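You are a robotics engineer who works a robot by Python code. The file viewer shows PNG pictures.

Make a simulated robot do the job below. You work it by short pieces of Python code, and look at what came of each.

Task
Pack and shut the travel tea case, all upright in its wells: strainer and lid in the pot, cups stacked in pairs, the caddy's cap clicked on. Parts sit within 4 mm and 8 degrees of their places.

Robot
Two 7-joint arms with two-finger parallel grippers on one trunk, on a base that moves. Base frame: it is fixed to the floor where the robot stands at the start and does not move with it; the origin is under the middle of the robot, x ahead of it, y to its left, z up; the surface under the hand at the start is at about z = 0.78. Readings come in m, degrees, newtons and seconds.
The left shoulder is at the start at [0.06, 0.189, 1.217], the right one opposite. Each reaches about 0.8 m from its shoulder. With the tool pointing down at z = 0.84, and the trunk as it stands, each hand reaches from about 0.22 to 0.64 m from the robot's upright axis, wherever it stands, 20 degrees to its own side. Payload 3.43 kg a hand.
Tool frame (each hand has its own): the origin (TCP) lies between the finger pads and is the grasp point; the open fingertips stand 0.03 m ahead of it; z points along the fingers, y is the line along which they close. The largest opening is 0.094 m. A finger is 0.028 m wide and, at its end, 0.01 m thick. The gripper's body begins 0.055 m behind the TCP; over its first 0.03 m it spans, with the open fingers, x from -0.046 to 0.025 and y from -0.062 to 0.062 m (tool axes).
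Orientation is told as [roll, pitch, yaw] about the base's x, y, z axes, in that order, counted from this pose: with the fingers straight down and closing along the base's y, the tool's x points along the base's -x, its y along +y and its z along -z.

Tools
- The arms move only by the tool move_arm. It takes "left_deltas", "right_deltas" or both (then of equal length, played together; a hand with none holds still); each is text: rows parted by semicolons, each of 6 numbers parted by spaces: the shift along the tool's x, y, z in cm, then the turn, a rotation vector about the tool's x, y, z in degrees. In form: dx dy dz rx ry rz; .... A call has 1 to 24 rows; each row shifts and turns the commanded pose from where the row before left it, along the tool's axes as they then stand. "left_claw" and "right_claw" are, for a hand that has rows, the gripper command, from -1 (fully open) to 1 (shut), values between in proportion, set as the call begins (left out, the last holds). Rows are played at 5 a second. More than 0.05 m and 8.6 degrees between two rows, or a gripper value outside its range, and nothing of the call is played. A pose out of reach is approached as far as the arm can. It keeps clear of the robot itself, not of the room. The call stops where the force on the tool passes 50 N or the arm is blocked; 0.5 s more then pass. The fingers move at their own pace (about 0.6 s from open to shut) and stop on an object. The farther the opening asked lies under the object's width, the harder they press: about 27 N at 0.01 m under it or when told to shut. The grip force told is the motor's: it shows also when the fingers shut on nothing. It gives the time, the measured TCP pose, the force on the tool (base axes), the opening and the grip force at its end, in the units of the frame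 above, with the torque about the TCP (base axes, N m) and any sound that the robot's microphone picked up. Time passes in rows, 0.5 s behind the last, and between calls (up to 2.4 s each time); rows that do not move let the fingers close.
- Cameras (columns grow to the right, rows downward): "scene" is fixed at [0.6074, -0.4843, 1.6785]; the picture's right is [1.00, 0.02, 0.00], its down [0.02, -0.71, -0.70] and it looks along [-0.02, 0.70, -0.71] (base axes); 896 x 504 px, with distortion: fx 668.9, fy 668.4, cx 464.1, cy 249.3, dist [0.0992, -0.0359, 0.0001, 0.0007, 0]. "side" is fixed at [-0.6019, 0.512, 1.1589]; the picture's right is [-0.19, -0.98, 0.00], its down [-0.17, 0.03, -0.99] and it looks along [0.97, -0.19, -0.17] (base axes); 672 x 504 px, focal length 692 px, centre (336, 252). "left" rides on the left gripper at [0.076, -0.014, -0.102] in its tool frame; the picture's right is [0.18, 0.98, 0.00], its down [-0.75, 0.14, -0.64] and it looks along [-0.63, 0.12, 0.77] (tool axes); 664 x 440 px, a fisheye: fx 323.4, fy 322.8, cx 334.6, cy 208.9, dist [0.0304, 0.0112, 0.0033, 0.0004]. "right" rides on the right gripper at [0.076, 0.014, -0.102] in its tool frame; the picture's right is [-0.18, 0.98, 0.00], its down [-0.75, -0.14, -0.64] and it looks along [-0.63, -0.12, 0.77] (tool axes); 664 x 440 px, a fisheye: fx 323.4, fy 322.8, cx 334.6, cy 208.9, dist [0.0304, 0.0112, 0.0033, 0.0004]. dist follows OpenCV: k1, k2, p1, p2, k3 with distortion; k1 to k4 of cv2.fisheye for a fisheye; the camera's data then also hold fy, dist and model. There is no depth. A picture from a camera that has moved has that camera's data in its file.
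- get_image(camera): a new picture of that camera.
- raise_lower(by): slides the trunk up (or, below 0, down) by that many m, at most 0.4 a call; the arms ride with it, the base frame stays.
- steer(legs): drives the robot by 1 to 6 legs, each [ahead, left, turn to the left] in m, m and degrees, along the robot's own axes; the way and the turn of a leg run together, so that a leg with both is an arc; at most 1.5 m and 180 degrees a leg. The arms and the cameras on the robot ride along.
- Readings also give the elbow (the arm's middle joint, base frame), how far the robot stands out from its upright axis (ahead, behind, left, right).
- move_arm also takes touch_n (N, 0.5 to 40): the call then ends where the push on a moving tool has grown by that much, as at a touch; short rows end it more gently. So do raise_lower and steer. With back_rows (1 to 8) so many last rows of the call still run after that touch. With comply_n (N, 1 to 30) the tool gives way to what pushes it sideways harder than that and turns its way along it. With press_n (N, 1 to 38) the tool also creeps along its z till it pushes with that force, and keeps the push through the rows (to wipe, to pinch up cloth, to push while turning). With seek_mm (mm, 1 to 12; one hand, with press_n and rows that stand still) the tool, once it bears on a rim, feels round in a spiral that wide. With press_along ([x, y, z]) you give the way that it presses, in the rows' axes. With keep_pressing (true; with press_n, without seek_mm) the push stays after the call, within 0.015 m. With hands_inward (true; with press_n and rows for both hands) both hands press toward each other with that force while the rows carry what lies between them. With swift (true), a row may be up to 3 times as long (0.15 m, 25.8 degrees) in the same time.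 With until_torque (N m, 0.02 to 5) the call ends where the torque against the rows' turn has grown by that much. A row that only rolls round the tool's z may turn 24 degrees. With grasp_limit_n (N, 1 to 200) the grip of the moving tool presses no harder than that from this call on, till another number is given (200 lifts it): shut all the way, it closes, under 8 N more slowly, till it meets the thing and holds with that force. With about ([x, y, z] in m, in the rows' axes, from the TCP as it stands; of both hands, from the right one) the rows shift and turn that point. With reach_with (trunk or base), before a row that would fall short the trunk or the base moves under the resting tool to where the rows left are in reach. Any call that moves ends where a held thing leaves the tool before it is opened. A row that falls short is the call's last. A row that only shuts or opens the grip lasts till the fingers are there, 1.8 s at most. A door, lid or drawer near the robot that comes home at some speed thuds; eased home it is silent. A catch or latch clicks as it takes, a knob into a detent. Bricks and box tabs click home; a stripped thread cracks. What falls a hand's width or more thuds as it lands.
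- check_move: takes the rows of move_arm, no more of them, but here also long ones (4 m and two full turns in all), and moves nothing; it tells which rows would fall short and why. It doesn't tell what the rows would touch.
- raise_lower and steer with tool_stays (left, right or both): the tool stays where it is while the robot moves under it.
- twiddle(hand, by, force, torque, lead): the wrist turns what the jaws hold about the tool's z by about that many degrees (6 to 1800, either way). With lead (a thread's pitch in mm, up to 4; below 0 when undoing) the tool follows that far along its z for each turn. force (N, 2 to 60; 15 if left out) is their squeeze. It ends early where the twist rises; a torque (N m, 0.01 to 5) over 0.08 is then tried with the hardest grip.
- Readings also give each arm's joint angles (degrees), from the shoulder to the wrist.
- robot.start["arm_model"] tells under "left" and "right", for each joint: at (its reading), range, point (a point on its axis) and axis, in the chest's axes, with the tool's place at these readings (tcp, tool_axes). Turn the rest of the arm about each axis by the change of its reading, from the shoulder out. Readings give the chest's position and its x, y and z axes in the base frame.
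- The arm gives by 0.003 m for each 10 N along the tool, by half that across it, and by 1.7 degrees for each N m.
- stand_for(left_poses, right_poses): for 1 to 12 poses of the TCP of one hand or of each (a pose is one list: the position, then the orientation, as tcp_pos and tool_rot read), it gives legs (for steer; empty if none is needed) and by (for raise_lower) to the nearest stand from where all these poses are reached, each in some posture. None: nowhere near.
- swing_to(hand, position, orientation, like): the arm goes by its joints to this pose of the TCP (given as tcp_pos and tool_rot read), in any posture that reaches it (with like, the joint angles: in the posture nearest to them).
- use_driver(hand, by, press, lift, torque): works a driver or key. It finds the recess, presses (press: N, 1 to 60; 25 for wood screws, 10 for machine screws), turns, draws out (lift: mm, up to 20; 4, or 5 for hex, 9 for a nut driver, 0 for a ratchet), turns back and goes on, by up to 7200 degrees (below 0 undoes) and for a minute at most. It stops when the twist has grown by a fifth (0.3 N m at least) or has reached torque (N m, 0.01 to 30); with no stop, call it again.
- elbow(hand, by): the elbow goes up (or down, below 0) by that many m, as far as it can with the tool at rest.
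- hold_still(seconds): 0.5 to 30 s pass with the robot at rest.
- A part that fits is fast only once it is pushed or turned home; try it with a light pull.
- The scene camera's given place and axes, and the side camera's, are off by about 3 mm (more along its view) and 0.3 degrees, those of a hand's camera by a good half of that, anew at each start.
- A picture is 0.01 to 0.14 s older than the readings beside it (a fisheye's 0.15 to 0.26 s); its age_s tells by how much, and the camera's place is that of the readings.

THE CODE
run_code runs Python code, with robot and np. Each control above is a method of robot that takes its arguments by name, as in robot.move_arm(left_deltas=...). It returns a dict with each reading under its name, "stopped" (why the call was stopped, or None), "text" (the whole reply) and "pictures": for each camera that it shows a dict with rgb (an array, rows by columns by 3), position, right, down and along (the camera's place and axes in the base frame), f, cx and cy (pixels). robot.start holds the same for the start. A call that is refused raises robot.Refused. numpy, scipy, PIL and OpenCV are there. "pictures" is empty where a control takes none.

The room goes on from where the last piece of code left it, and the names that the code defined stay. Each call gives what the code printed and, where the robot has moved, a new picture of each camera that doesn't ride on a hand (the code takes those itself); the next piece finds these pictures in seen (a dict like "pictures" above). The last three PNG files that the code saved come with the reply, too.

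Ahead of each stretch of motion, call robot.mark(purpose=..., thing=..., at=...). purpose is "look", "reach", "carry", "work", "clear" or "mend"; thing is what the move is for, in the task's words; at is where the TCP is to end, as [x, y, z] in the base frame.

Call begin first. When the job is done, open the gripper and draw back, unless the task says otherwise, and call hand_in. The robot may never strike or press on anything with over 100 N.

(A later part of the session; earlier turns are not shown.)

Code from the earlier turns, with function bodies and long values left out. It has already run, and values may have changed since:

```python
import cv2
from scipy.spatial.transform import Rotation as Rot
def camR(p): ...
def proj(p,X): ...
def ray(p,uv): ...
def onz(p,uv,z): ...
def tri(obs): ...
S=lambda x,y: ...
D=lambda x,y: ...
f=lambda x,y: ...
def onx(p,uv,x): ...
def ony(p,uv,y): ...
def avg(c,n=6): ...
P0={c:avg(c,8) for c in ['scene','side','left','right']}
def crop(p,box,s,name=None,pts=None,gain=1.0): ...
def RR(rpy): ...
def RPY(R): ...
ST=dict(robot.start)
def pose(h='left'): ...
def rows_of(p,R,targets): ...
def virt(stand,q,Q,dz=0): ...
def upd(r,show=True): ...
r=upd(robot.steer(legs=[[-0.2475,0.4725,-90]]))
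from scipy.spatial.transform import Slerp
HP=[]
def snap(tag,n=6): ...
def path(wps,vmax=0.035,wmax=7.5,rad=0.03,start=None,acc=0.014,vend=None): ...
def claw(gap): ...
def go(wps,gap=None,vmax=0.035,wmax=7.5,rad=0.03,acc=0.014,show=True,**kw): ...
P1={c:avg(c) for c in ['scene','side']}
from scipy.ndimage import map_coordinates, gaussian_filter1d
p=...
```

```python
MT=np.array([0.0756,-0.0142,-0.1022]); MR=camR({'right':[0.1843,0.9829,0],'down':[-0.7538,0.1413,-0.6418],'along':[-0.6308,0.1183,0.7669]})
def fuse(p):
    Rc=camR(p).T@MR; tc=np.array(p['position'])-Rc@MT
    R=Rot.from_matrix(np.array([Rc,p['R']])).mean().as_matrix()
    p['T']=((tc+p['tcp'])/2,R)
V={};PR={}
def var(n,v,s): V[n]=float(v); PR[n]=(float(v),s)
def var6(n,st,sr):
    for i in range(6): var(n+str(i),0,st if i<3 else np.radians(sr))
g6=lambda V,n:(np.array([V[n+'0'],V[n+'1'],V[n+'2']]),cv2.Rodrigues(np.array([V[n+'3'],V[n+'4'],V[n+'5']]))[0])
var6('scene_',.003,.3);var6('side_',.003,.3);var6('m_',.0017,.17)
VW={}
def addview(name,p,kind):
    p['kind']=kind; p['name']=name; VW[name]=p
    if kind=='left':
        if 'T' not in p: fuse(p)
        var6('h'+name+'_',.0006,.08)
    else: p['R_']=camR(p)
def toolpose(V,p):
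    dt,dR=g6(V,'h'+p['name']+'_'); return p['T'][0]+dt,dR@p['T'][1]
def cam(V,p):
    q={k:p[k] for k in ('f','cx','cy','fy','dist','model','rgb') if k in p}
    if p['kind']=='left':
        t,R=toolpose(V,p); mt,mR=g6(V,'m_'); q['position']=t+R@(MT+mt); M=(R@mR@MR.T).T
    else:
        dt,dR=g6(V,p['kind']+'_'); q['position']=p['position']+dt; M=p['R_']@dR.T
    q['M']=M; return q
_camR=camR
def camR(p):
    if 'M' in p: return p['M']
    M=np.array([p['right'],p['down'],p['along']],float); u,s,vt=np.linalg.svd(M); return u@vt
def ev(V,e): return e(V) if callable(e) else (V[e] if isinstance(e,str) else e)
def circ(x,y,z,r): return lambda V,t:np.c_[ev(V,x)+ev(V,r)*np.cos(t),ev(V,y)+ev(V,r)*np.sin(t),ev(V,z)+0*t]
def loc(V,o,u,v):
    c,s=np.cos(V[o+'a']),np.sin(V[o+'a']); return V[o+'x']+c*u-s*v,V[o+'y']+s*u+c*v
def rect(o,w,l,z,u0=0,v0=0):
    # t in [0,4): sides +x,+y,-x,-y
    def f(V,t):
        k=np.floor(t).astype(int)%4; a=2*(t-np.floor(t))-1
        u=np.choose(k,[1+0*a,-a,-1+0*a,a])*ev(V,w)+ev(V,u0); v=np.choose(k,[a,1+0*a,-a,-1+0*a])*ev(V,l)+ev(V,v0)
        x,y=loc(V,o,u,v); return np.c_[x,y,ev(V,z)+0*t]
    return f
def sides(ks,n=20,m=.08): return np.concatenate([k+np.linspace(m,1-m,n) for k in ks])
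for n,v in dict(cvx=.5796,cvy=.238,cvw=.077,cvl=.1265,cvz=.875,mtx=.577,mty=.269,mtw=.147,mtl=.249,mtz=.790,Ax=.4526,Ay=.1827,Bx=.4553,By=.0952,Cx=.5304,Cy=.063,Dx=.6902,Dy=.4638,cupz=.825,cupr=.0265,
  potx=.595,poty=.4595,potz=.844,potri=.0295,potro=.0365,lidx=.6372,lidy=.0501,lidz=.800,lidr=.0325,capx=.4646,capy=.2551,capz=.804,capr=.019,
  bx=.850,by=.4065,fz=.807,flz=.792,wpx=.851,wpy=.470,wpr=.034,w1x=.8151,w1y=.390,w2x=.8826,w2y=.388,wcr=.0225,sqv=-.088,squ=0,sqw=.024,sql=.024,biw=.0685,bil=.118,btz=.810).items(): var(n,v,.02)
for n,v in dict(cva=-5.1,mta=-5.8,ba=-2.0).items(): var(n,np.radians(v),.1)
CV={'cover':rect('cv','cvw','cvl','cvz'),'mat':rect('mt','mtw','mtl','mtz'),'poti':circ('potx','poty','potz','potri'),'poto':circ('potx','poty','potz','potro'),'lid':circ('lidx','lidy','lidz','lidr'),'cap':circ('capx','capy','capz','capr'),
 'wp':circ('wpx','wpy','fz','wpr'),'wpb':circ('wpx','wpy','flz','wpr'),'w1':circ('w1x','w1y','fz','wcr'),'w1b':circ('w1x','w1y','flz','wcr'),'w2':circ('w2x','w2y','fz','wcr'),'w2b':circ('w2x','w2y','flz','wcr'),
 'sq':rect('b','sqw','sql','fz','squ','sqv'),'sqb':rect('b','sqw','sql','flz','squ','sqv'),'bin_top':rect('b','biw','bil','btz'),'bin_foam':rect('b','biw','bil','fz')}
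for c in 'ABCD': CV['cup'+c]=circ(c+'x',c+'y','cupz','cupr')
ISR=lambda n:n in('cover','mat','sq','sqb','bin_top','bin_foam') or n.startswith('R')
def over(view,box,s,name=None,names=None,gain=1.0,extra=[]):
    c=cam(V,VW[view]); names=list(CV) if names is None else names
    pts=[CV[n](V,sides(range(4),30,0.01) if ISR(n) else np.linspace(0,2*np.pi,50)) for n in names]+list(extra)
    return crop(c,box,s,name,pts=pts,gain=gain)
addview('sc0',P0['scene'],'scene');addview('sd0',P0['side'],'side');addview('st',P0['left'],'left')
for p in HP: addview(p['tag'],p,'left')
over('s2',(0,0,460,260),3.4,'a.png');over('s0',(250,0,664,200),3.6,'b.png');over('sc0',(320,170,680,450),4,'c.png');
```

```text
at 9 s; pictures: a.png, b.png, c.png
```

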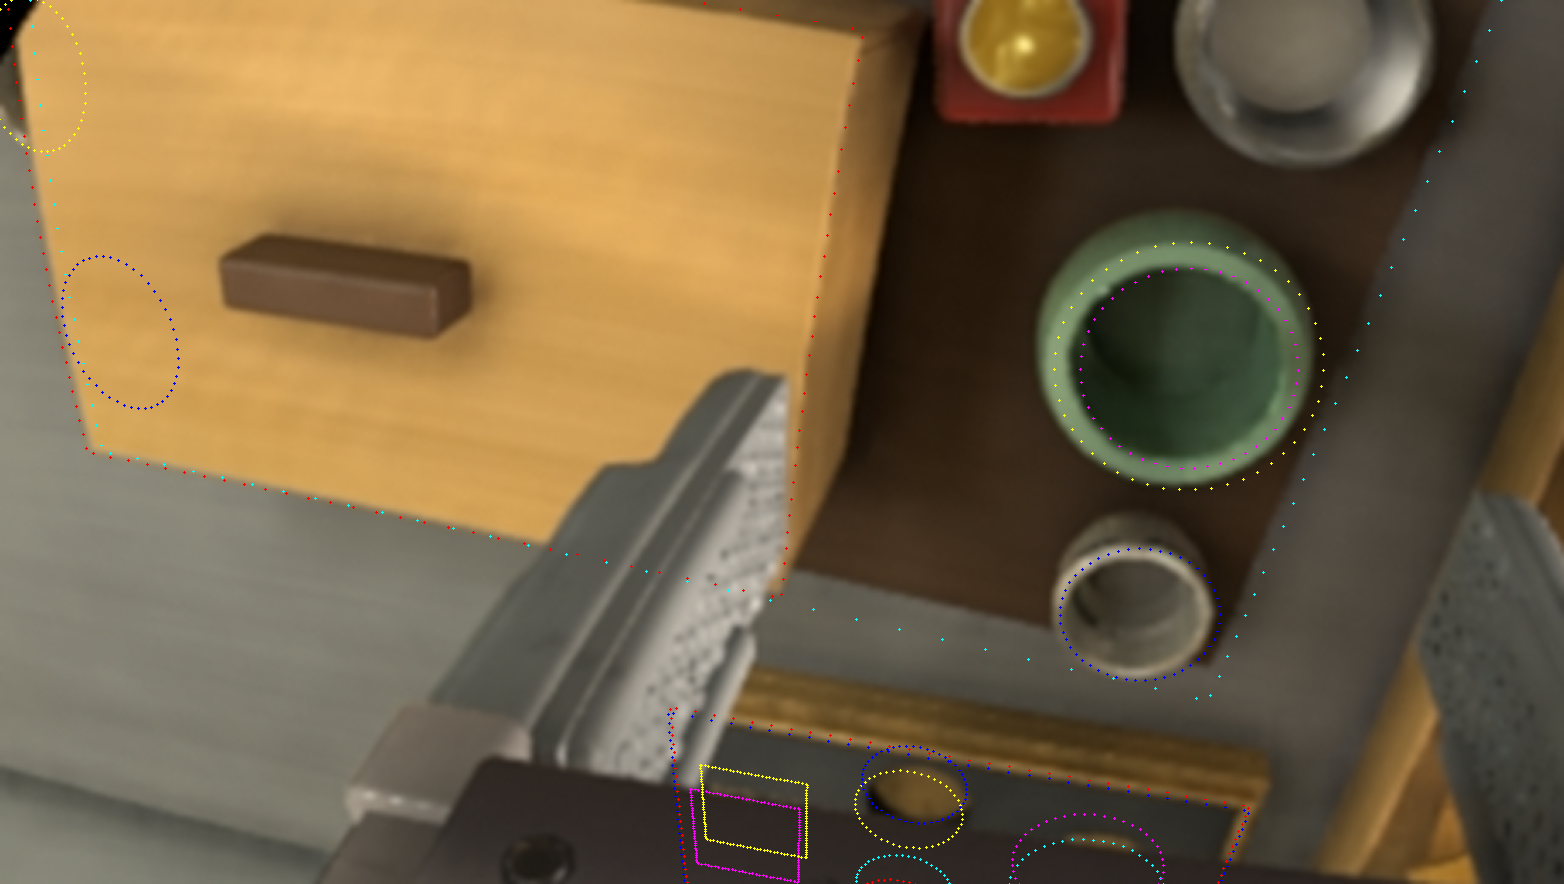

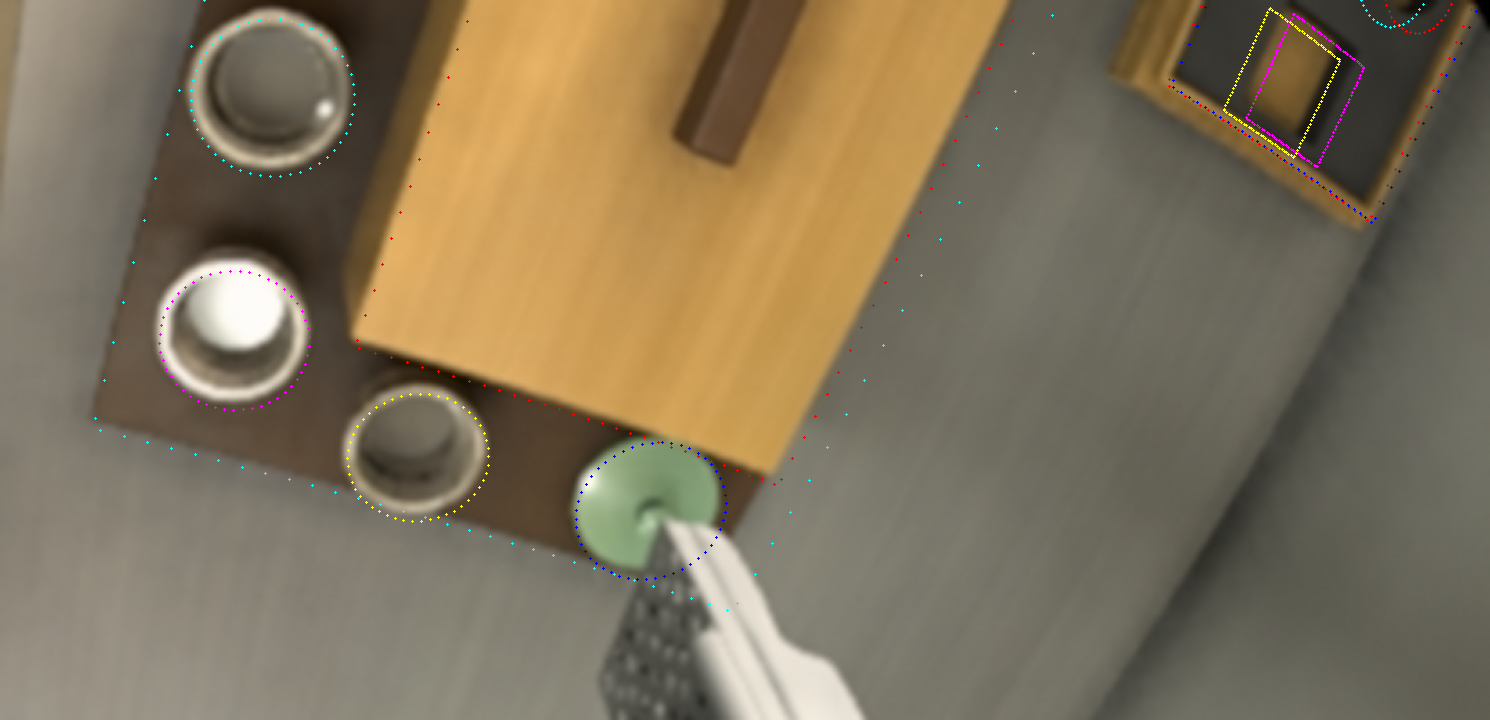

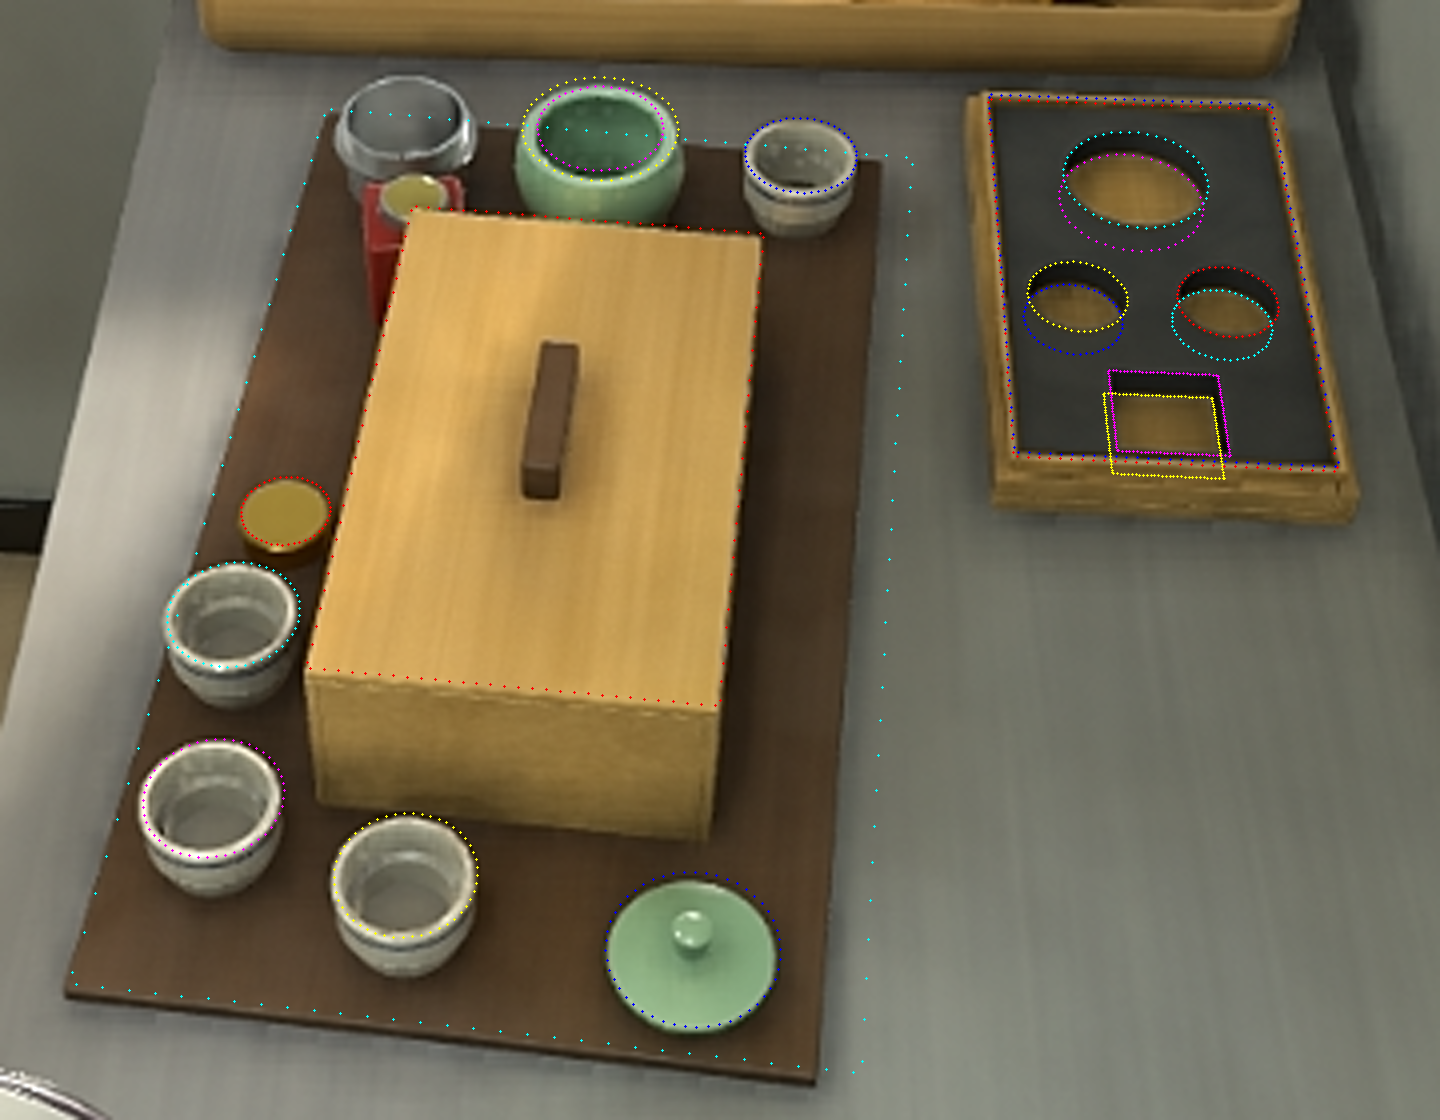

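```python
def gmask(gap):
    m=np.zeros((440,664),np.uint8)
    c={'f':323.4,'fy':322.8,'cx':334.6,'cy':208.9,'dist':P0['left']['dist'],'model':'fisheye'}
    mt,mR=g6(V,'m_'); c['position']=MT+mt; c['M']=(mR@MR.T).T
    for sg in(-1,1):
        for (z0,z1,w,th) in((-.06,.030,.0125,.010),(-.06,.006,.0145,.017)):
            X=np.array([[x,sg*(gap/2+y),z] for x in(-w,w) for y in(0,th) for z in np.linspace(z0,z1,6)])
            cv2.fillConvexPoly(m,cv2.convexHull(proj(c,X).round().astype(np.int32)),1)
    cv2.fillPoly(m,[np.array([[120,205],[145,222],[240,236],[380,255],[525,262],[600,440],[50,440],[88,270]])],1)
    yy,xx=np.mgrid[:440,:664]; m[np.hypot(xx-334.6,yy-208.9)>374]=1
    m[:1]=1;m[:,:1]=1;m[:,-1:]=1
    return cv2.dilate(m,np.ones((7,7),np.uint8))
def occl_cover(o,X):
    c,s=np.cos(V['cva']),np.sin(V['cva']); M=np.array([[c,s,0],[-s,c,0],[0,0,1]]); C=np.array([V['cvx'],V['cvy'],V['cvz']-.04])
    a=M@(o-C); b=(X-C)@M.T; d=b-a; h=np.array([V['cvw'],V['cvl'],.04])+.004
    t1=(-h-a)/d; t2=(h-a)/d; tn=np.minimum(t1,t2).max(1); tf=np.maximum(t1,t2).min(1)
    return (tn<tf)&(tn<1)
SP={}; OB={}
def spec(view,curve,sel,pol=0,sig=.5,key=None,ch=None): SP[key or (view,curve,str(sel))]=(view,curve,sel,pol,sig,ch)
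def measure(k,w):
    view,curve,sel,pol,sig,ch=SP[k]; p=VW[view]; c=cam(V,p); f=CV[curve]
    if sel[0]=='s': t=sides(sel[1],sel[2] if len(sel)>2 else 16,0.12)
    elif sel[0]=='t': t=np.linspace(sel[1],sel[2],sel[3])
    else:
        C=f(V,np.linspace(0,2*np.pi,8,endpoint=False)).mean(0); a0=np.arctan2(*(C-c['position'])[[1,0]])
        if sel[0]=='near': a0+=np.pi
        if sel[0]=='arc': t=a0+np.radians(np.linspace(sel[1],sel[2],max(3,int((sel[2]-sel[1])/12))))
        else: t=a0+np.radians(np.linspace(-sel[1],sel[1],max(4,int(sel[1]/6))))
    X=f(V,t); uv=proj(c,X); tg=proj(c,f(V,t+1e-3))-uv; tg/=np.linalg.norm(tg,axis=1)[:,None]; n=np.c_[-tg[:,1],tg[:,0]]
    H,Wd=p['rgb'].shape[:2]; ok=(uv[:,0]>3)&(uv[:,0]<Wd-4)&(uv[:,1]>3)&(uv[:,1]<H-4)
    if p['kind']=='left' and 'mask' not in p: p['mask']=gmask(p['gap'])
    if 'mask' in p:
        iu=np.clip(uv.round().astype(int),0,[Wd-1,H-1]); ok&=p['mask'][iu[:,1],iu[:,0]]==0
    if curve!='cover' and not curve.startswith('Rcv') and not p.get('nocover'): ok&=~occl_cover(c['position'],X)
    t,uv,n,tg=t[ok],uv[ok],n[ok],tg[ok]
    if len(t)==0: OB.pop(k,None); return
    s=np.arange(-w-2,w+2.01,.1); pr=0
    if 'spl' not in p:
        from scipy.ndimage import spline_filter
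        p['spl']=[spline_filter(p['rgbf'][:,:,i]) for i in range(3)]
    for o in(-.7,0,.7):
        q=uv[:,None]+s[None,:,None]*n[:,None]+o*tg[:,None]
        pr=pr+np.stack([map_coordinates(p['spl'][i],[q[...,1],q[...,0]],order=3,prefilter=False,mode='nearest') for i in range(3)],-1)/3
    g=gaussian_filter1d(pr,5,axis=1,order=1)*10
    lum=g.mean(-1)
    sc_=(g@np.array(ch))*pol if ch is not None else (np.linalg.norm(g,axis=-1)/1.7 if pol==0 else lum*pol)
    inn=np.abs(s)<=w; sc2=np.where(inn,sc_,-1e9); j=sc2.argmax(1); I=np.arange(len(t))
    good=(np.abs(s[j])<w-.15)&(sc2[I,j]>2.0)
    if good.sum()==0: OB.pop(k,None); return
    OB[k]=dict(view=view,curve=curve,t=t[good],uv=(uv+s[j][:,None]*n)[good],n=n[good],sig=sig,sg=np.sign(lum[I,j])[good])
PT={}; EX={}
for kd in('scene','side','left'): var('bias'+kd,0,.2)
def resid(V,keys,pkeys):
    cams={}; out=[]
    for k in keys:
        o=OB[k]; p=VW[o['view']]
        if o['view'] not in cams: cams[o['view']]=cam(V,p)
        out.append((((proj(cams[o['view']],CV[o['curve']](V,o['t']))-o['uv'])*o['n']).sum(1)-o['sg']*V['bias'+p['kind']])/o['sig'])
    for k in pkeys:
        if k in PT:
            view,f,uv,sig=PT[k]
            if view not in cams: cams[view]=cam(V,VW[view])
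            out.append((proj(cams[view],f(V))[0]-uv)/sig)
        else: out.append(np.atleast_1d(EX[k](V)))
    return out
class Track(dict):
    def __getitem__(s,k): s.used.add(k); return dict.__getitem__(s,k)
SD={}
def solve(free=None,iters=4):
    blocks=[([k],[]) for k in OB]+[([],[k]) for k in list(PT)+list(EX)]
    deps=[]
    for b in blocks:
        T=Track(V); T.used=set(); resid(T,*b); deps.append([n for n in T.used if free is None or free(n)])
    names=sorted(set(sum(deps,[]))); ix={n:i for i,n in enumerate(names)}; sg=np.array([PR[n][1] for n in names])
    for it in range(iters):
        Hs=np.eye(len(names)); g=np.array([(V[n]-PR[n][0])/PR[n][1] for n in names])
        for b,dp in zip(blocks,deps):
            if not dp: continue
            r=resid(V,*b)[0]; J=np.zeros((len(r),len(dp)))
            for j,n in enumerate(dp):
                v=V[n]; V[n]=v+1e-6; J[:,j]=(resid(V,*b)[0]-r)/1e-6*PR[n][1]; V[n]=v
            w=1/(1+(r/2)**2) if (it>0 and b[0]) else 1/np.sqrt(1+(r/2)**2)
            I=[ix[n] for n in dp]; Hs[np.ix_(I,I)]+=J.T@(J*w[:,None]); g[I]+=J.T@(w*r)
        d=-np.linalg.solve(Hs,g)
        for n,x in zip(names,d*sg): V[n]+=x
    SD.update(zip(names,np.sqrt(np.diag(np.linalg.inv(Hs)))*sg))
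def fit(views=None,ws=(4,2.5,1.5),free=None,curves=None):
    for w in ws:
        for k in SP:
            if (views is None or SP[k][0] in views) and (curves is None or SP[k][1] in curves): measure(k,w)
        solve(free)
def rep(views=None):
    ks=[k for k in OB if views is None or OB[k]['view'] in views]
    print('; '.join('%s/%s n%d m%.2f s%.2f'%(OB[k]['view'],OB[k]['curve'],len(r),np.median(r)*OB[k]['sig'],r.std()*OB[k]['sig']) for k,r in zip(ks,resid(V,ks,[]))))
def show(*ns):
    out=[]
    for n in ns:
        if n.endswith('_'): out.append(n+str(np.round([V[n+str(i)]*(1000 if i<3 else 57.3) for i in range(6)],2)))
        else:
            k=57.296 if n.endswith('a') else 1000; out.append('%s=%.1f(%.1f)'%(n,V[n]*k,SD.get(n,0)*k))
    print(' '.join(out))
var('mtx',.569,.02);var('mtw',.139,.02);var('mty',.2685,.02);var('potz',.842,.02)
# start with corner points
def cpt(curve,t): return lambda V:CV[curve](V,np.array([float(t)]))
A_=lambda x,y:np.array([x/3.4-.5,y/3.4-.5]); B_=lambda x,y:np.array([250+x/3.6-.5,y/3.6-.5])
for i,(v,cu,t,uv) in enumerate([('sc0','cover',2,S(412,211)),('sc0','cover',3,S(305,672)),('sc0','cover',1,S(762,237)),('sc0','cover',0,S(719,708)),('sc0','mat',3,S(66,990)),('sc0','mat',2,S(327,114)),('sc0','mat',1,S(883,160)),('sc0','mat',0,S(817,1078)),
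 ('sd0','cover',2,D(447,185)),('sd0','cover',3,D(1040,172)),('sd0','cover',1,D(433,104)),('sd0','cover',0,D(962,93)),('sd0','mat',3,D(1298,415)),('sd0','mat',2,D(60,453)),
 ('s2','cover',2,A_(860,37)),('s2','cover',0,A_(90,450)),('s2','mat',1,A_(1210,665)),('s0','cover',3,B_(352,338)),('s0','cover',0,B_(769,475)),('s0','mat',3,B_(93,418)),
 ('st','mat',3,f(350,219)),('st','cover',2,f(860,515))]): PT[i]=(v,cpt(cu,t),uv,1.0)
solve()
for v in('sc0','sd0','st','s0','s1','s2'):
    spec(v,'cover',('s',[0,1,2,3]),-1)
spec('sc0','mat',('s',[0]),1);spec('sc0','mat',('t',2.05,2.5,10),1);spec('sc0','mat',('t',2.75,2.97,8),1)
for v in('s0','s1'): spec(v,'mat',('t',2.7,2.97,10),1);spec(v,'mat',('t',3.03,3.33,10),1);spec(v,'lid',('far',110),-1);[spec(v,'cup'+c,('far',95),-1) for c in 'AB'];spec(v,'cupC',('far',95),-1,1)
spec('s2','mat',('t',1.1,1.8,14),1);spec('s2','mat',('t',0.74,0.87,8),1);spec('st','mat',('t',3.02,3.25,8),1)
spec('sd0','mat',('s',[1]),1);spec('sd0','mat',('t',3.03,3.5,8),1)
for c in 'ABCD': spec('sc0','cup'+c,('far',85),-1)
spec('s2','cupD',('far',85),-1);spec('st','cupB',('far',85),-1)
for v in('sc0','s2','st','sd0'): spec(v,'poti',('far',174),1,ch=(-.3,1,-.2)); spec(v,'poto',('far',50),-1,ch=(-.3,1,-.2))
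SP.pop(('sd0','poto',"('far', 50)"))
spec('sc0','lid',('far',100),-1);spec('sc0','cap',('far',174),-1);spec('st','cap',('far',100),-1)
for n in('wp','w1','w2'): spec('sc0',n,('far',70),1);spec('sc0',n,('near',60),-1);spec('sc0',n+'b',('far',55),-1)
spec('sd0','wp',('far',125),1);spec('sd0','w2',('far',174),1);spec('sd0','w1',('far',90),1)
spec('s2','w1',('near',55),-1);spec('s2','w1b',('far',50),-1)
spec('sc0','sq',('s',[0,1],8),1);spec('sc0','sq',('t',2.4,2.9,6),-1);spec('sc0','sqb',('s',[1],8),-1);spec('sc0','sqb',('t',.35,.9,6),-1)
spec('sc0','bin_top',('s',[2]),1);spec('sc0','bin_top',('t',3.04,3.28,6),1);spec('sc0','bin_top',('t',3.72,3.96,6),1);spec('sc0','bin_foam',('s',[0,1]),1)
spec('s2','bin_top',('s',[2]),1);spec('s0','bin_top',('s',[3]),1);spec('s0','bin_top',('t',2.8,2.97,6),1);spec('s0','bin_foam',('t',.03,.3,6),1)
spec('sd0','bin_top',('s',[2]),1);spec('sd0','bin_foam',('s',[0,1]),1)
import time;t0=time.time()
fit(ws=(3,2,1.5));PT.clear();fit(ws=(1.5,))
print(time.time()-t0);rep()
show('scene_','side_','m_','hst_','hs0_','hs1_','hs2_'); show(*[n for n in V if '_' not in n])
over('s2',(0,0,460,260),3.4,'a.png');over('sd0',(180,260,520,390),4.6,'b.png');over('sc0',(320,170,680,450),4,'c.png');
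```

```text
2.334817409515381
sc0/cover n64 m-0.08 s0.23; sd0/cover n55 m0.03 s0.38; st/cover n19 m0.01 s0.15; s0/cover n34 m0.03 s0.17; s1/cover n33 m0.00 s0.17; s2/cover n33 m0.00 s0.24; sc0/mat n16 m-0.03 s0.20; sc0/mat n10 m0.02 s0.08; sc0/mat n8 m0.05 s0.09; s0/mat n10 m-0.04 s0.15; s0/mat n10 m-0.09 s0.13; s0/lid n10 m-0.10 s0.13; s0/cupA n15 m0.09 s0.14; s0/cupB n15 m0.00 s0.12; s0/cupC n15 m-0.03 s0.14; s1/mat n10 m-0.03 s0.18; s1/mat n10 m0.11 s0.14; s1/lid n17 m-0.01 s0.16; s1/cupA n15 m0.00 s0.11; s1/cupB n15 m-0.02 s0.17; s1/cupC n15 m-0.10 s0.19; s2/mat n12 m0.12 s0.42; s2/mat n8 m-0.00 s0.18; st/mat n8 m0.07 s0.09; sd0/mat n16 m-0.02 s0.06; sd0/mat n8 m-0.05 s0.05; sc0/cupA n14 m0.04 s0.09; sc0/cupB n14 m0.03 s0.14; sc0/cupC n14 m-0.04 s0.11; sc0/cupD n14 m-0.05 s0.11; s2/cupD n14 m-0.02 s0.23; st/cupB n8 m-0.03 s0.10; sc0/poti n29 m-0.06 s0.13; sc0/poto n8 m0.02 s0.14; s2/poti n29 m-0.08 s0.32; s2/poto n8 m0.01 s0.12; st/poti n29 m0.10 s0.20; st/poto n3 m0.01 s0.12; sd0/poti n29 m0.22 s0.15; sc0/lid n16 m0.05 s0.08; sc0/cap n29 m0.11 s0.32; st/cap n16 m-0.05 s0.34; sc0/wp n11 m-0.06 s0.08; sc0/wp n10 m0.05 s0.06; sc0/wpb n9 m-0.04 s0.09; sc0/w1 n11 m0.02 s0.11; sc0/w1 n9 m-0.03 s0.17; sc0/w1b n9 m-0.02 s0.07; sc0/w2 n11 m0.01 s0.09; sc0/w2 n10 m-0.00 s0.08; sc0/w2b n9 m0.04 s0.10; sd0/wp n3 m0.31 s0.53; sd0/w2 n6 m-1.32 s0.86; s2/w1 n2 m0.05 s0.78; sc0/sq n16 m0.03 s0.16; sc0/sq n5 m-0.13 s0.46; sc0/sqb n8 m0.07 s0.11; sc0/sqb n6 m-0.21 s0.08; sc0/bin_top n16 m-0.03 s0.09; sc0/bin_top n6 m-0.00 s0.11; sc0/bin_top n6 m-0.06 s0.07; sc0/bin_foam n32 m0.01 s0.11; s2/bin_top n15 m0.01 s0.09; s0/bin_top n16 m-0.00 s0.04; s0/bin_top n3 m0.09 s0.05; s0/bin_foam n6 m0.08 s0.09; sd0/bin_top n13 m0.02 s0.34; sd0/bin_foam n28 m-0.06 s0.22
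scene_[ 0.3   1.24 -3.74  0.11 -0.14 -0.04] side_[-0.66  0.3  -2.53  0.14 -0.02 -0.1 ] m_[-0.25  2.49 -2.12 -0.12 -0.12  0.01] hst_[ 0.04  0.07  0.1   0.03 -0.05 -0.02] hs0_[-0.03 -0.16 -0.29  0.   -0.02 -0.05] hs1_[ 0.2  -0.05  0.68 -0.03 -0.04  0.02] hs2_[-0.23  0.07 -0.23 -0.08  0.06  0.04]
cvx=581.8(0.7) cvy=238.6(0.6) cvw=77.0(0.2) cvl=127.2(0.3) cvz=872.3(1.6) mtx=571.9(0.7) mty=269.3(0.7) mtw=140.1(0.3) mtl=250.2(0.6) mtz=786.1(1.8) Ax=454.5(0.6) Ay=183.6(0.6) Bx=456.9(0.7) By=96.1(0.6) Cx=532.3(0.8) Cy=63.3(0.7) Dx=692.8(1.0) Dy=464.3(0.9) cupz=823.8(1.7) cupr=26.3(0.2) potx=597.3(0.8) poty=459.2(0.8) potz=839.2(1.6) potri=29.3(0.2) potro=36.9(0.2) lidx=639.2(0.9) lidy=50.1(0.8) lidz=797.4(1.8) lidr=31.3(0.2) capx=466.7(0.6) capy=255.2(0.6) capz=801.8(1.7) capr=19.0(0.2) bx=852.9(1.2) by=408.8(1.0) fz=807.6(1.8) flz=793.3(1.9) wpx=853.8(1.3) wpy=471.6(1.2) wpr=33.5(0.3) w1x=817.7(1.2) w1y=391.4(1.1) w2x=885.2(1.3) w2y=389.3(1.1) wcr=22.1(0.2) sqv=-88.7(14.1) squ=-0.8(0.4) sqw=23.4(0.2) sql=23.2(14.1) biw=67.9(0.3) bil=117.9(0.4) btz=808.3(1.7) cva=-5.1(0.1) mta=-6.1(0.1) ba=-1.7(0.1) biasscene=-17.2(72.1) biasside=214.5(61.5) biasleft=135.9(91.1)
at 9 s; pictures: a.png, b.png, c.png
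```

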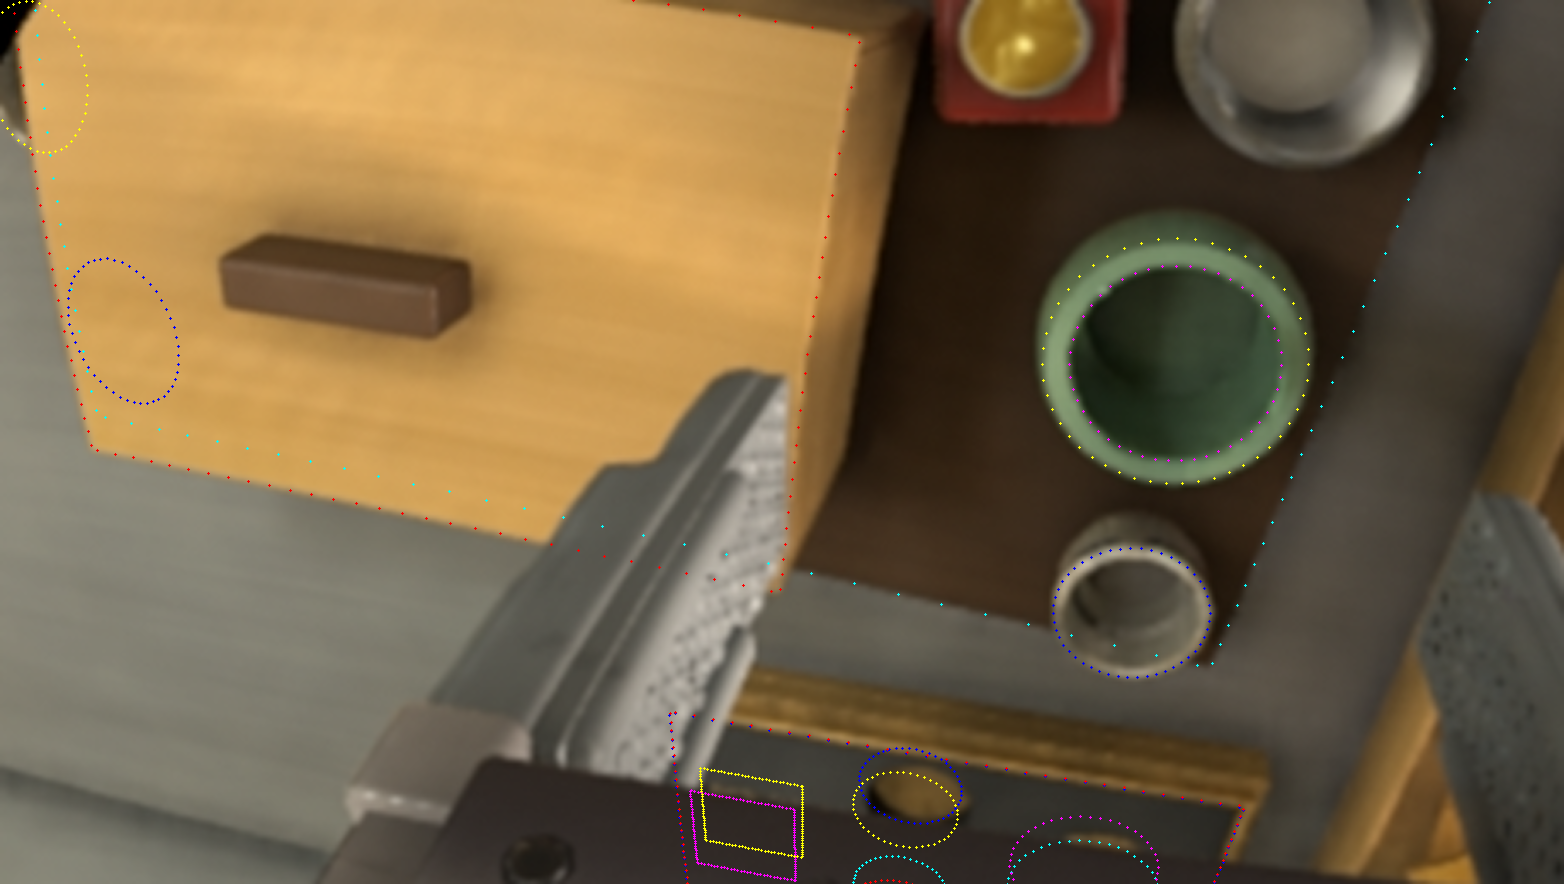

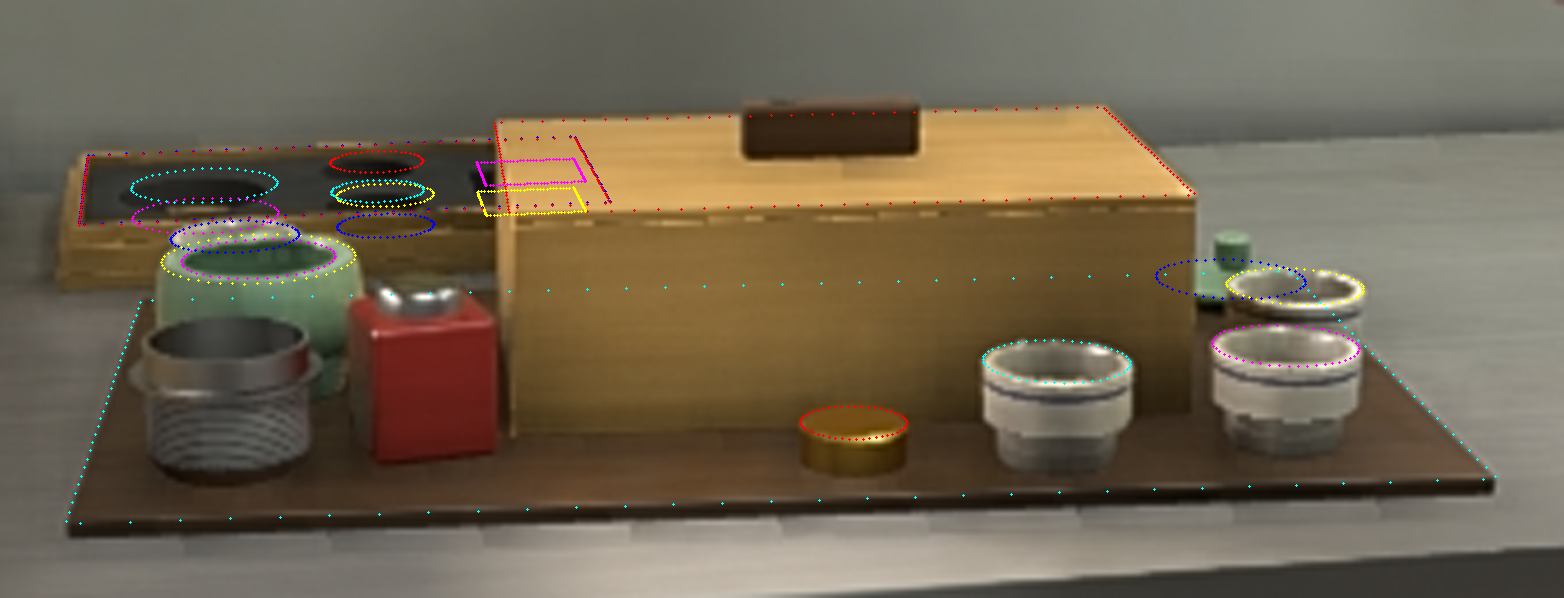

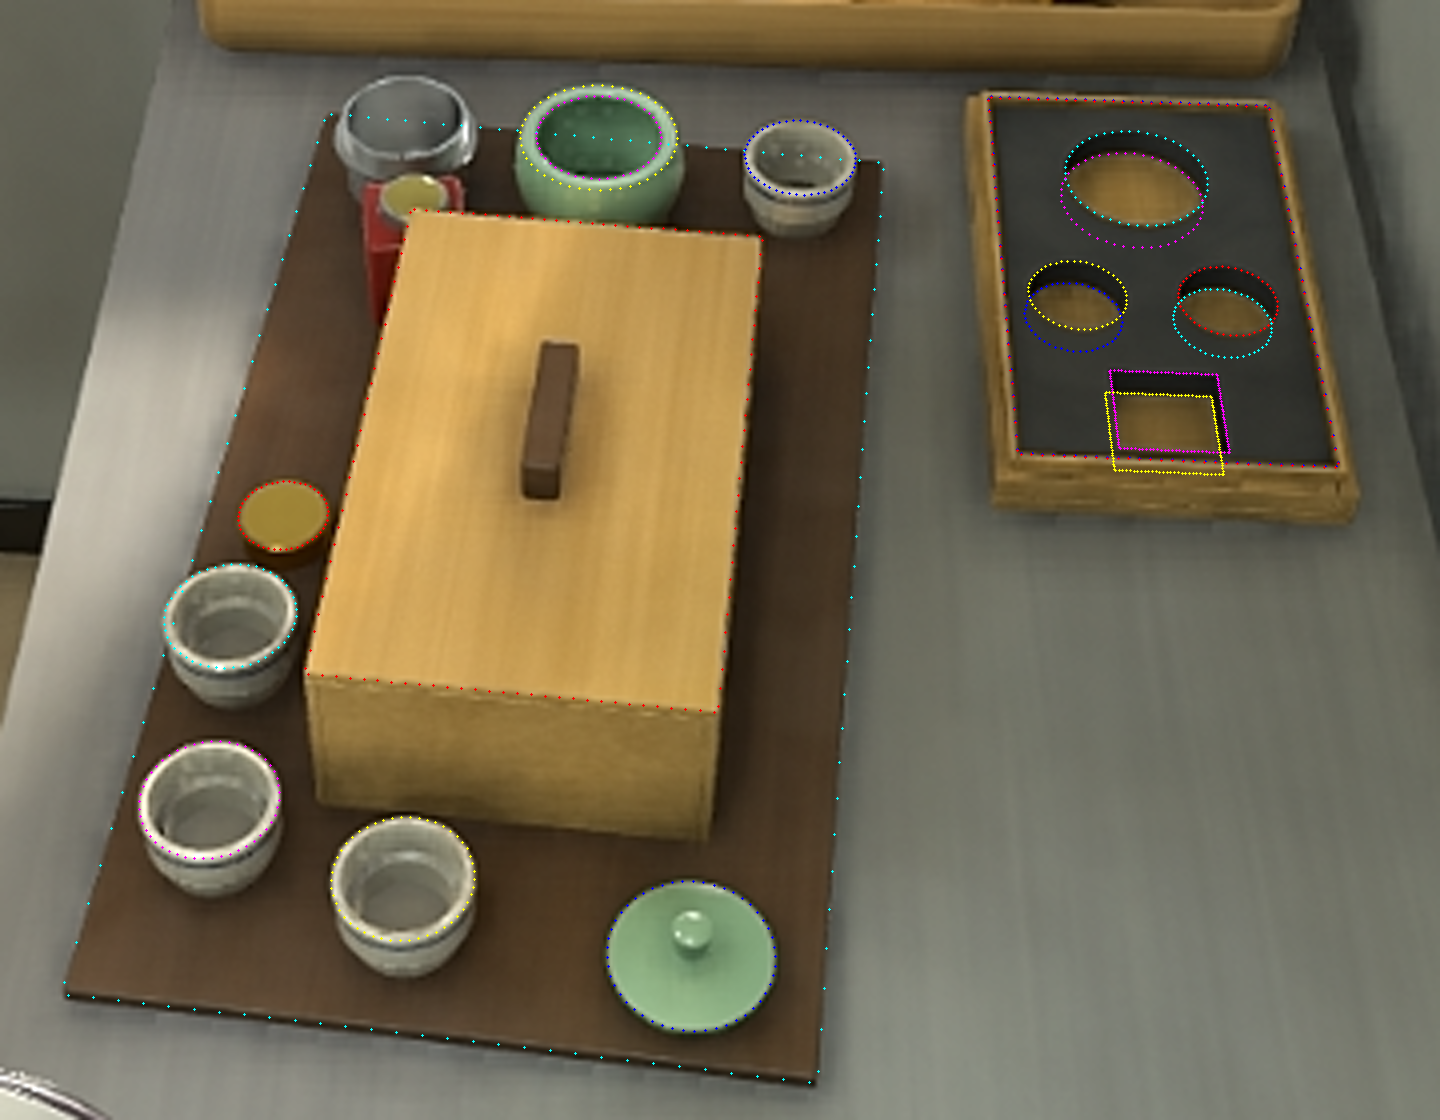

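```python
def drop(fn):
    for k in [k for k in SP if fn(SP[k])]: SP.pop(k); OB.pop(k,None)
drop(lambda s:s[1]=='bin_foam')
V['fz']-=.0045;V['flz']-=.0045
for n in('wp','w1','w2'): V[n+'y']+=.0048; V[n+'x']+=.0013
V['sqv']+=.0045
EX['sq']=lambda V:(V['sql']-V['sqw'])/.001
for n,v in dict(stx=.5047,sty=.475,stz=.834,str=.0288,stfz=.823,stfr=.0335,cdx=.5133,cdy=.407,cdw=.022,cdz=.838,nkz=.847,nkr=.0155,hdw=.0065,hdl=.033,hdz=.890,hdu=0,hdv=0).items(): var(n,v,.01)
var('cda',np.radians(9),.2)
CV.update({'sto':circ('stx','sty','stz','str'),'stf':circ('stx','sty','stfz','stfr'),'stb':circ('stx','sty','mtz','str'),'Rcad':rect('cd','cdw','cdw','cdz'),'Rcadb':rect('cd','cdw','cdw','mtz'),'neck':circ('cdx','cdy','nkz','nkr'),'Rcvh':rect('cv','hdw','hdl','hdz','hdu','hdv')})
spec('sc0','sto',('far',70),-1);spec('sd0','sto',('far',60),1,ch=(-1,2,-1));spec('s2','stf',('arc',-150,-20),-1);spec('sd0','stb',('near',70),-1,1)
spec('sc0','stf',('arc',-110,-75),-1);spec('sc0','stf',('arc',75,110),-1);spec('sd0','stf',('near',60),0,1)
red=(1,-.6,-.4)
spec('s2','Rcad',('s',[0,3],8),-1,ch=red);spec('st','Rcad',('s',[0,1],8),-1,ch=red);spec('st','Rcadb',('s',[2],8),-1,ch=red);spec('sc0','Rcad',('s',[2],8),-1,ch=red);spec('sd0','Rcadb',('s',[2],8),-1,ch=red)
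spec('s2','neck',('far',100),-1);spec('sc0','neck',('far',100),-1,1,ch=(-.5,1,.5))
spec('s2','Rcvh',('s',[0,3],8),1);spec('s0','Rcvh',('s',[0,3],8),1);spec('sc0','Rcvh',('s',[0,1,2],8),1)
fit(ws=(2.5,2,1.5))
rep(['sd0','s2'])
show('scene_','side_','m_'); show(*[n for n in V if '_' not in n])
tt=np.linspace(0,2*np.pi,60)
ex=[circ('potx','poty','mtz',.032)(V,tt),circ('potx','poty',.820,.04)(V,tt)]
a=over('sd0',(188,285,300,372),12,'a.png',extra=ex)
def fingers(T,gap,w=.0115):
    t,R=T; return np.array([t+R@np.array([x,sg*gap/2,z]) for sg in(-1,1) for x,z in [(x,.03) for x in np.linspace(-w,w,9)]+[(s*w,z) for s in(-1,1) for z in np.linspace(0,.03,7)]])
over('s2',(200,0,480,260),5,'b.png',extra=[fingers(toolpose(V,VW['s2']),.094)]);over('sc0',(395,180,545,260),10,'c.png',extra=ex);
```

```text
sd0/cover n56 m-0.09 s0.44; s2/cover n33 m-0.00 s0.25; s2/mat n12 m-0.01 s0.41; s2/mat n8 m0.76 s0.14; sd0/mat n16 m0.06 s0.06; sd0/mat n8 m0.18 s0.04; s2/cupD n14 m-0.04 s0.22; s2/poti n29 m-0.01 s0.34; s2/poto n8 m0.02 s0.09; sd0/poti n29 m0.20 s0.16; sd0/wp n20 m-0.09 s0.14; sd0/w2 n29 m-0.06 s0.20; s2/w1 n8 m-0.05 s0.38; s2/bin_top n15 m0.15 s0.05; sd0/bin_top n13 m-0.17 s0.38; sd0/w1 n15 m-0.07 s0.16; s2/w1b n1 m-0.03 s0.00; sd0/sto n9 m0.08 s0.19; s2/stf n8 m-0.03 s0.40; sd0/stf n8 m0.09 s0.86; s2/Rcad n13 m-0.05 s0.19; s2/neck n13 m0.11 s0.23; sd0/Rcadb n8 m0.48 s0.05; s2/Rcvh n16 m-0.04 s0.23
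scene_[-0.79  1.6  -5.38  0.19 -0.17 -0.09] side_[-2.68 -0.29 -2.17  0.11 -0.05 -0.05] m_[-0.39  2.95 -2.31 -0.09 -0.13  0.02]
cvx=581.9(0.7) cvy=238.9(0.6) cvw=76.9(0.2) cvl=127.2(0.3) cvz=873.1(1.5) mtx=571.9(0.7) mty=269.9(0.7) mtw=139.3(0.3) mtl=248.7(0.5) mtz=790.2(1.6) Ax=454.9(0.6) Ay=183.7(0.6) Bx=457.3(0.7) By=96.5(0.6) Cx=532.3(0.8) Cy=63.7(0.7) Dx=692.9(1.0) Dy=464.3(0.9) cupz=825.0(1.6) cupr=26.2(0.2) potx=597.6(0.8) poty=459.4(0.8) potz=839.8(1.5) potri=29.3(0.1) potro=36.9(0.2) lidx=639.0(0.9) lidy=50.5(0.8) lidz=798.5(1.7) lidr=31.1(0.2) capx=466.9(0.6) capy=255.4(0.6) capz=802.7(1.6) capr=19.0(0.2) bx=852.2(11.6) by=408.8(11.6) fz=804.1(1.7) flz=789.4(1.7) wpx=855.0(1.3) wpy=477.1(1.1) wpr=33.8(0.2) w1x=818.7(1.1) w1y=396.3(1.0) w2x=886.5(1.3) w2y=394.0(1.1) wcr=22.2(0.2) sqv=-84.4(11.6) squ=1.0(11.6) sqw=23.5(0.2) sql=23.5(1.0) biw=67.3(11.6) bil=118.0(11.6) btz=809.3(1.6) cva=-5.1(0.1) mta=-6.1(0.1) ba=-1.8(0.2) biasscene=0.9(61.1) biasside=248.5(47.8) biasleft=120.2(76.4) stx=505.1(0.8) sty=475.2(0.8) stz=835.0(1.6) str=31.1(0.7) stfz=823.7(1.6) stfr=33.8(0.3) cdx=514.9(0.7) cdy=406.0(0.7) cdw=22.8(0.2) cdz=838.9(1.7) nkz=848.8(1.8) nkr=15.2(0.2) hdw=8.3(0.2) hdl=34.9(0.4) hdz=892.8(1.5) hdu=0.1(0.2) hdv=-0.6(0.3) cda=7.9(0.5)
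at 9 s; pictures: a.png, b.png, c.png
```

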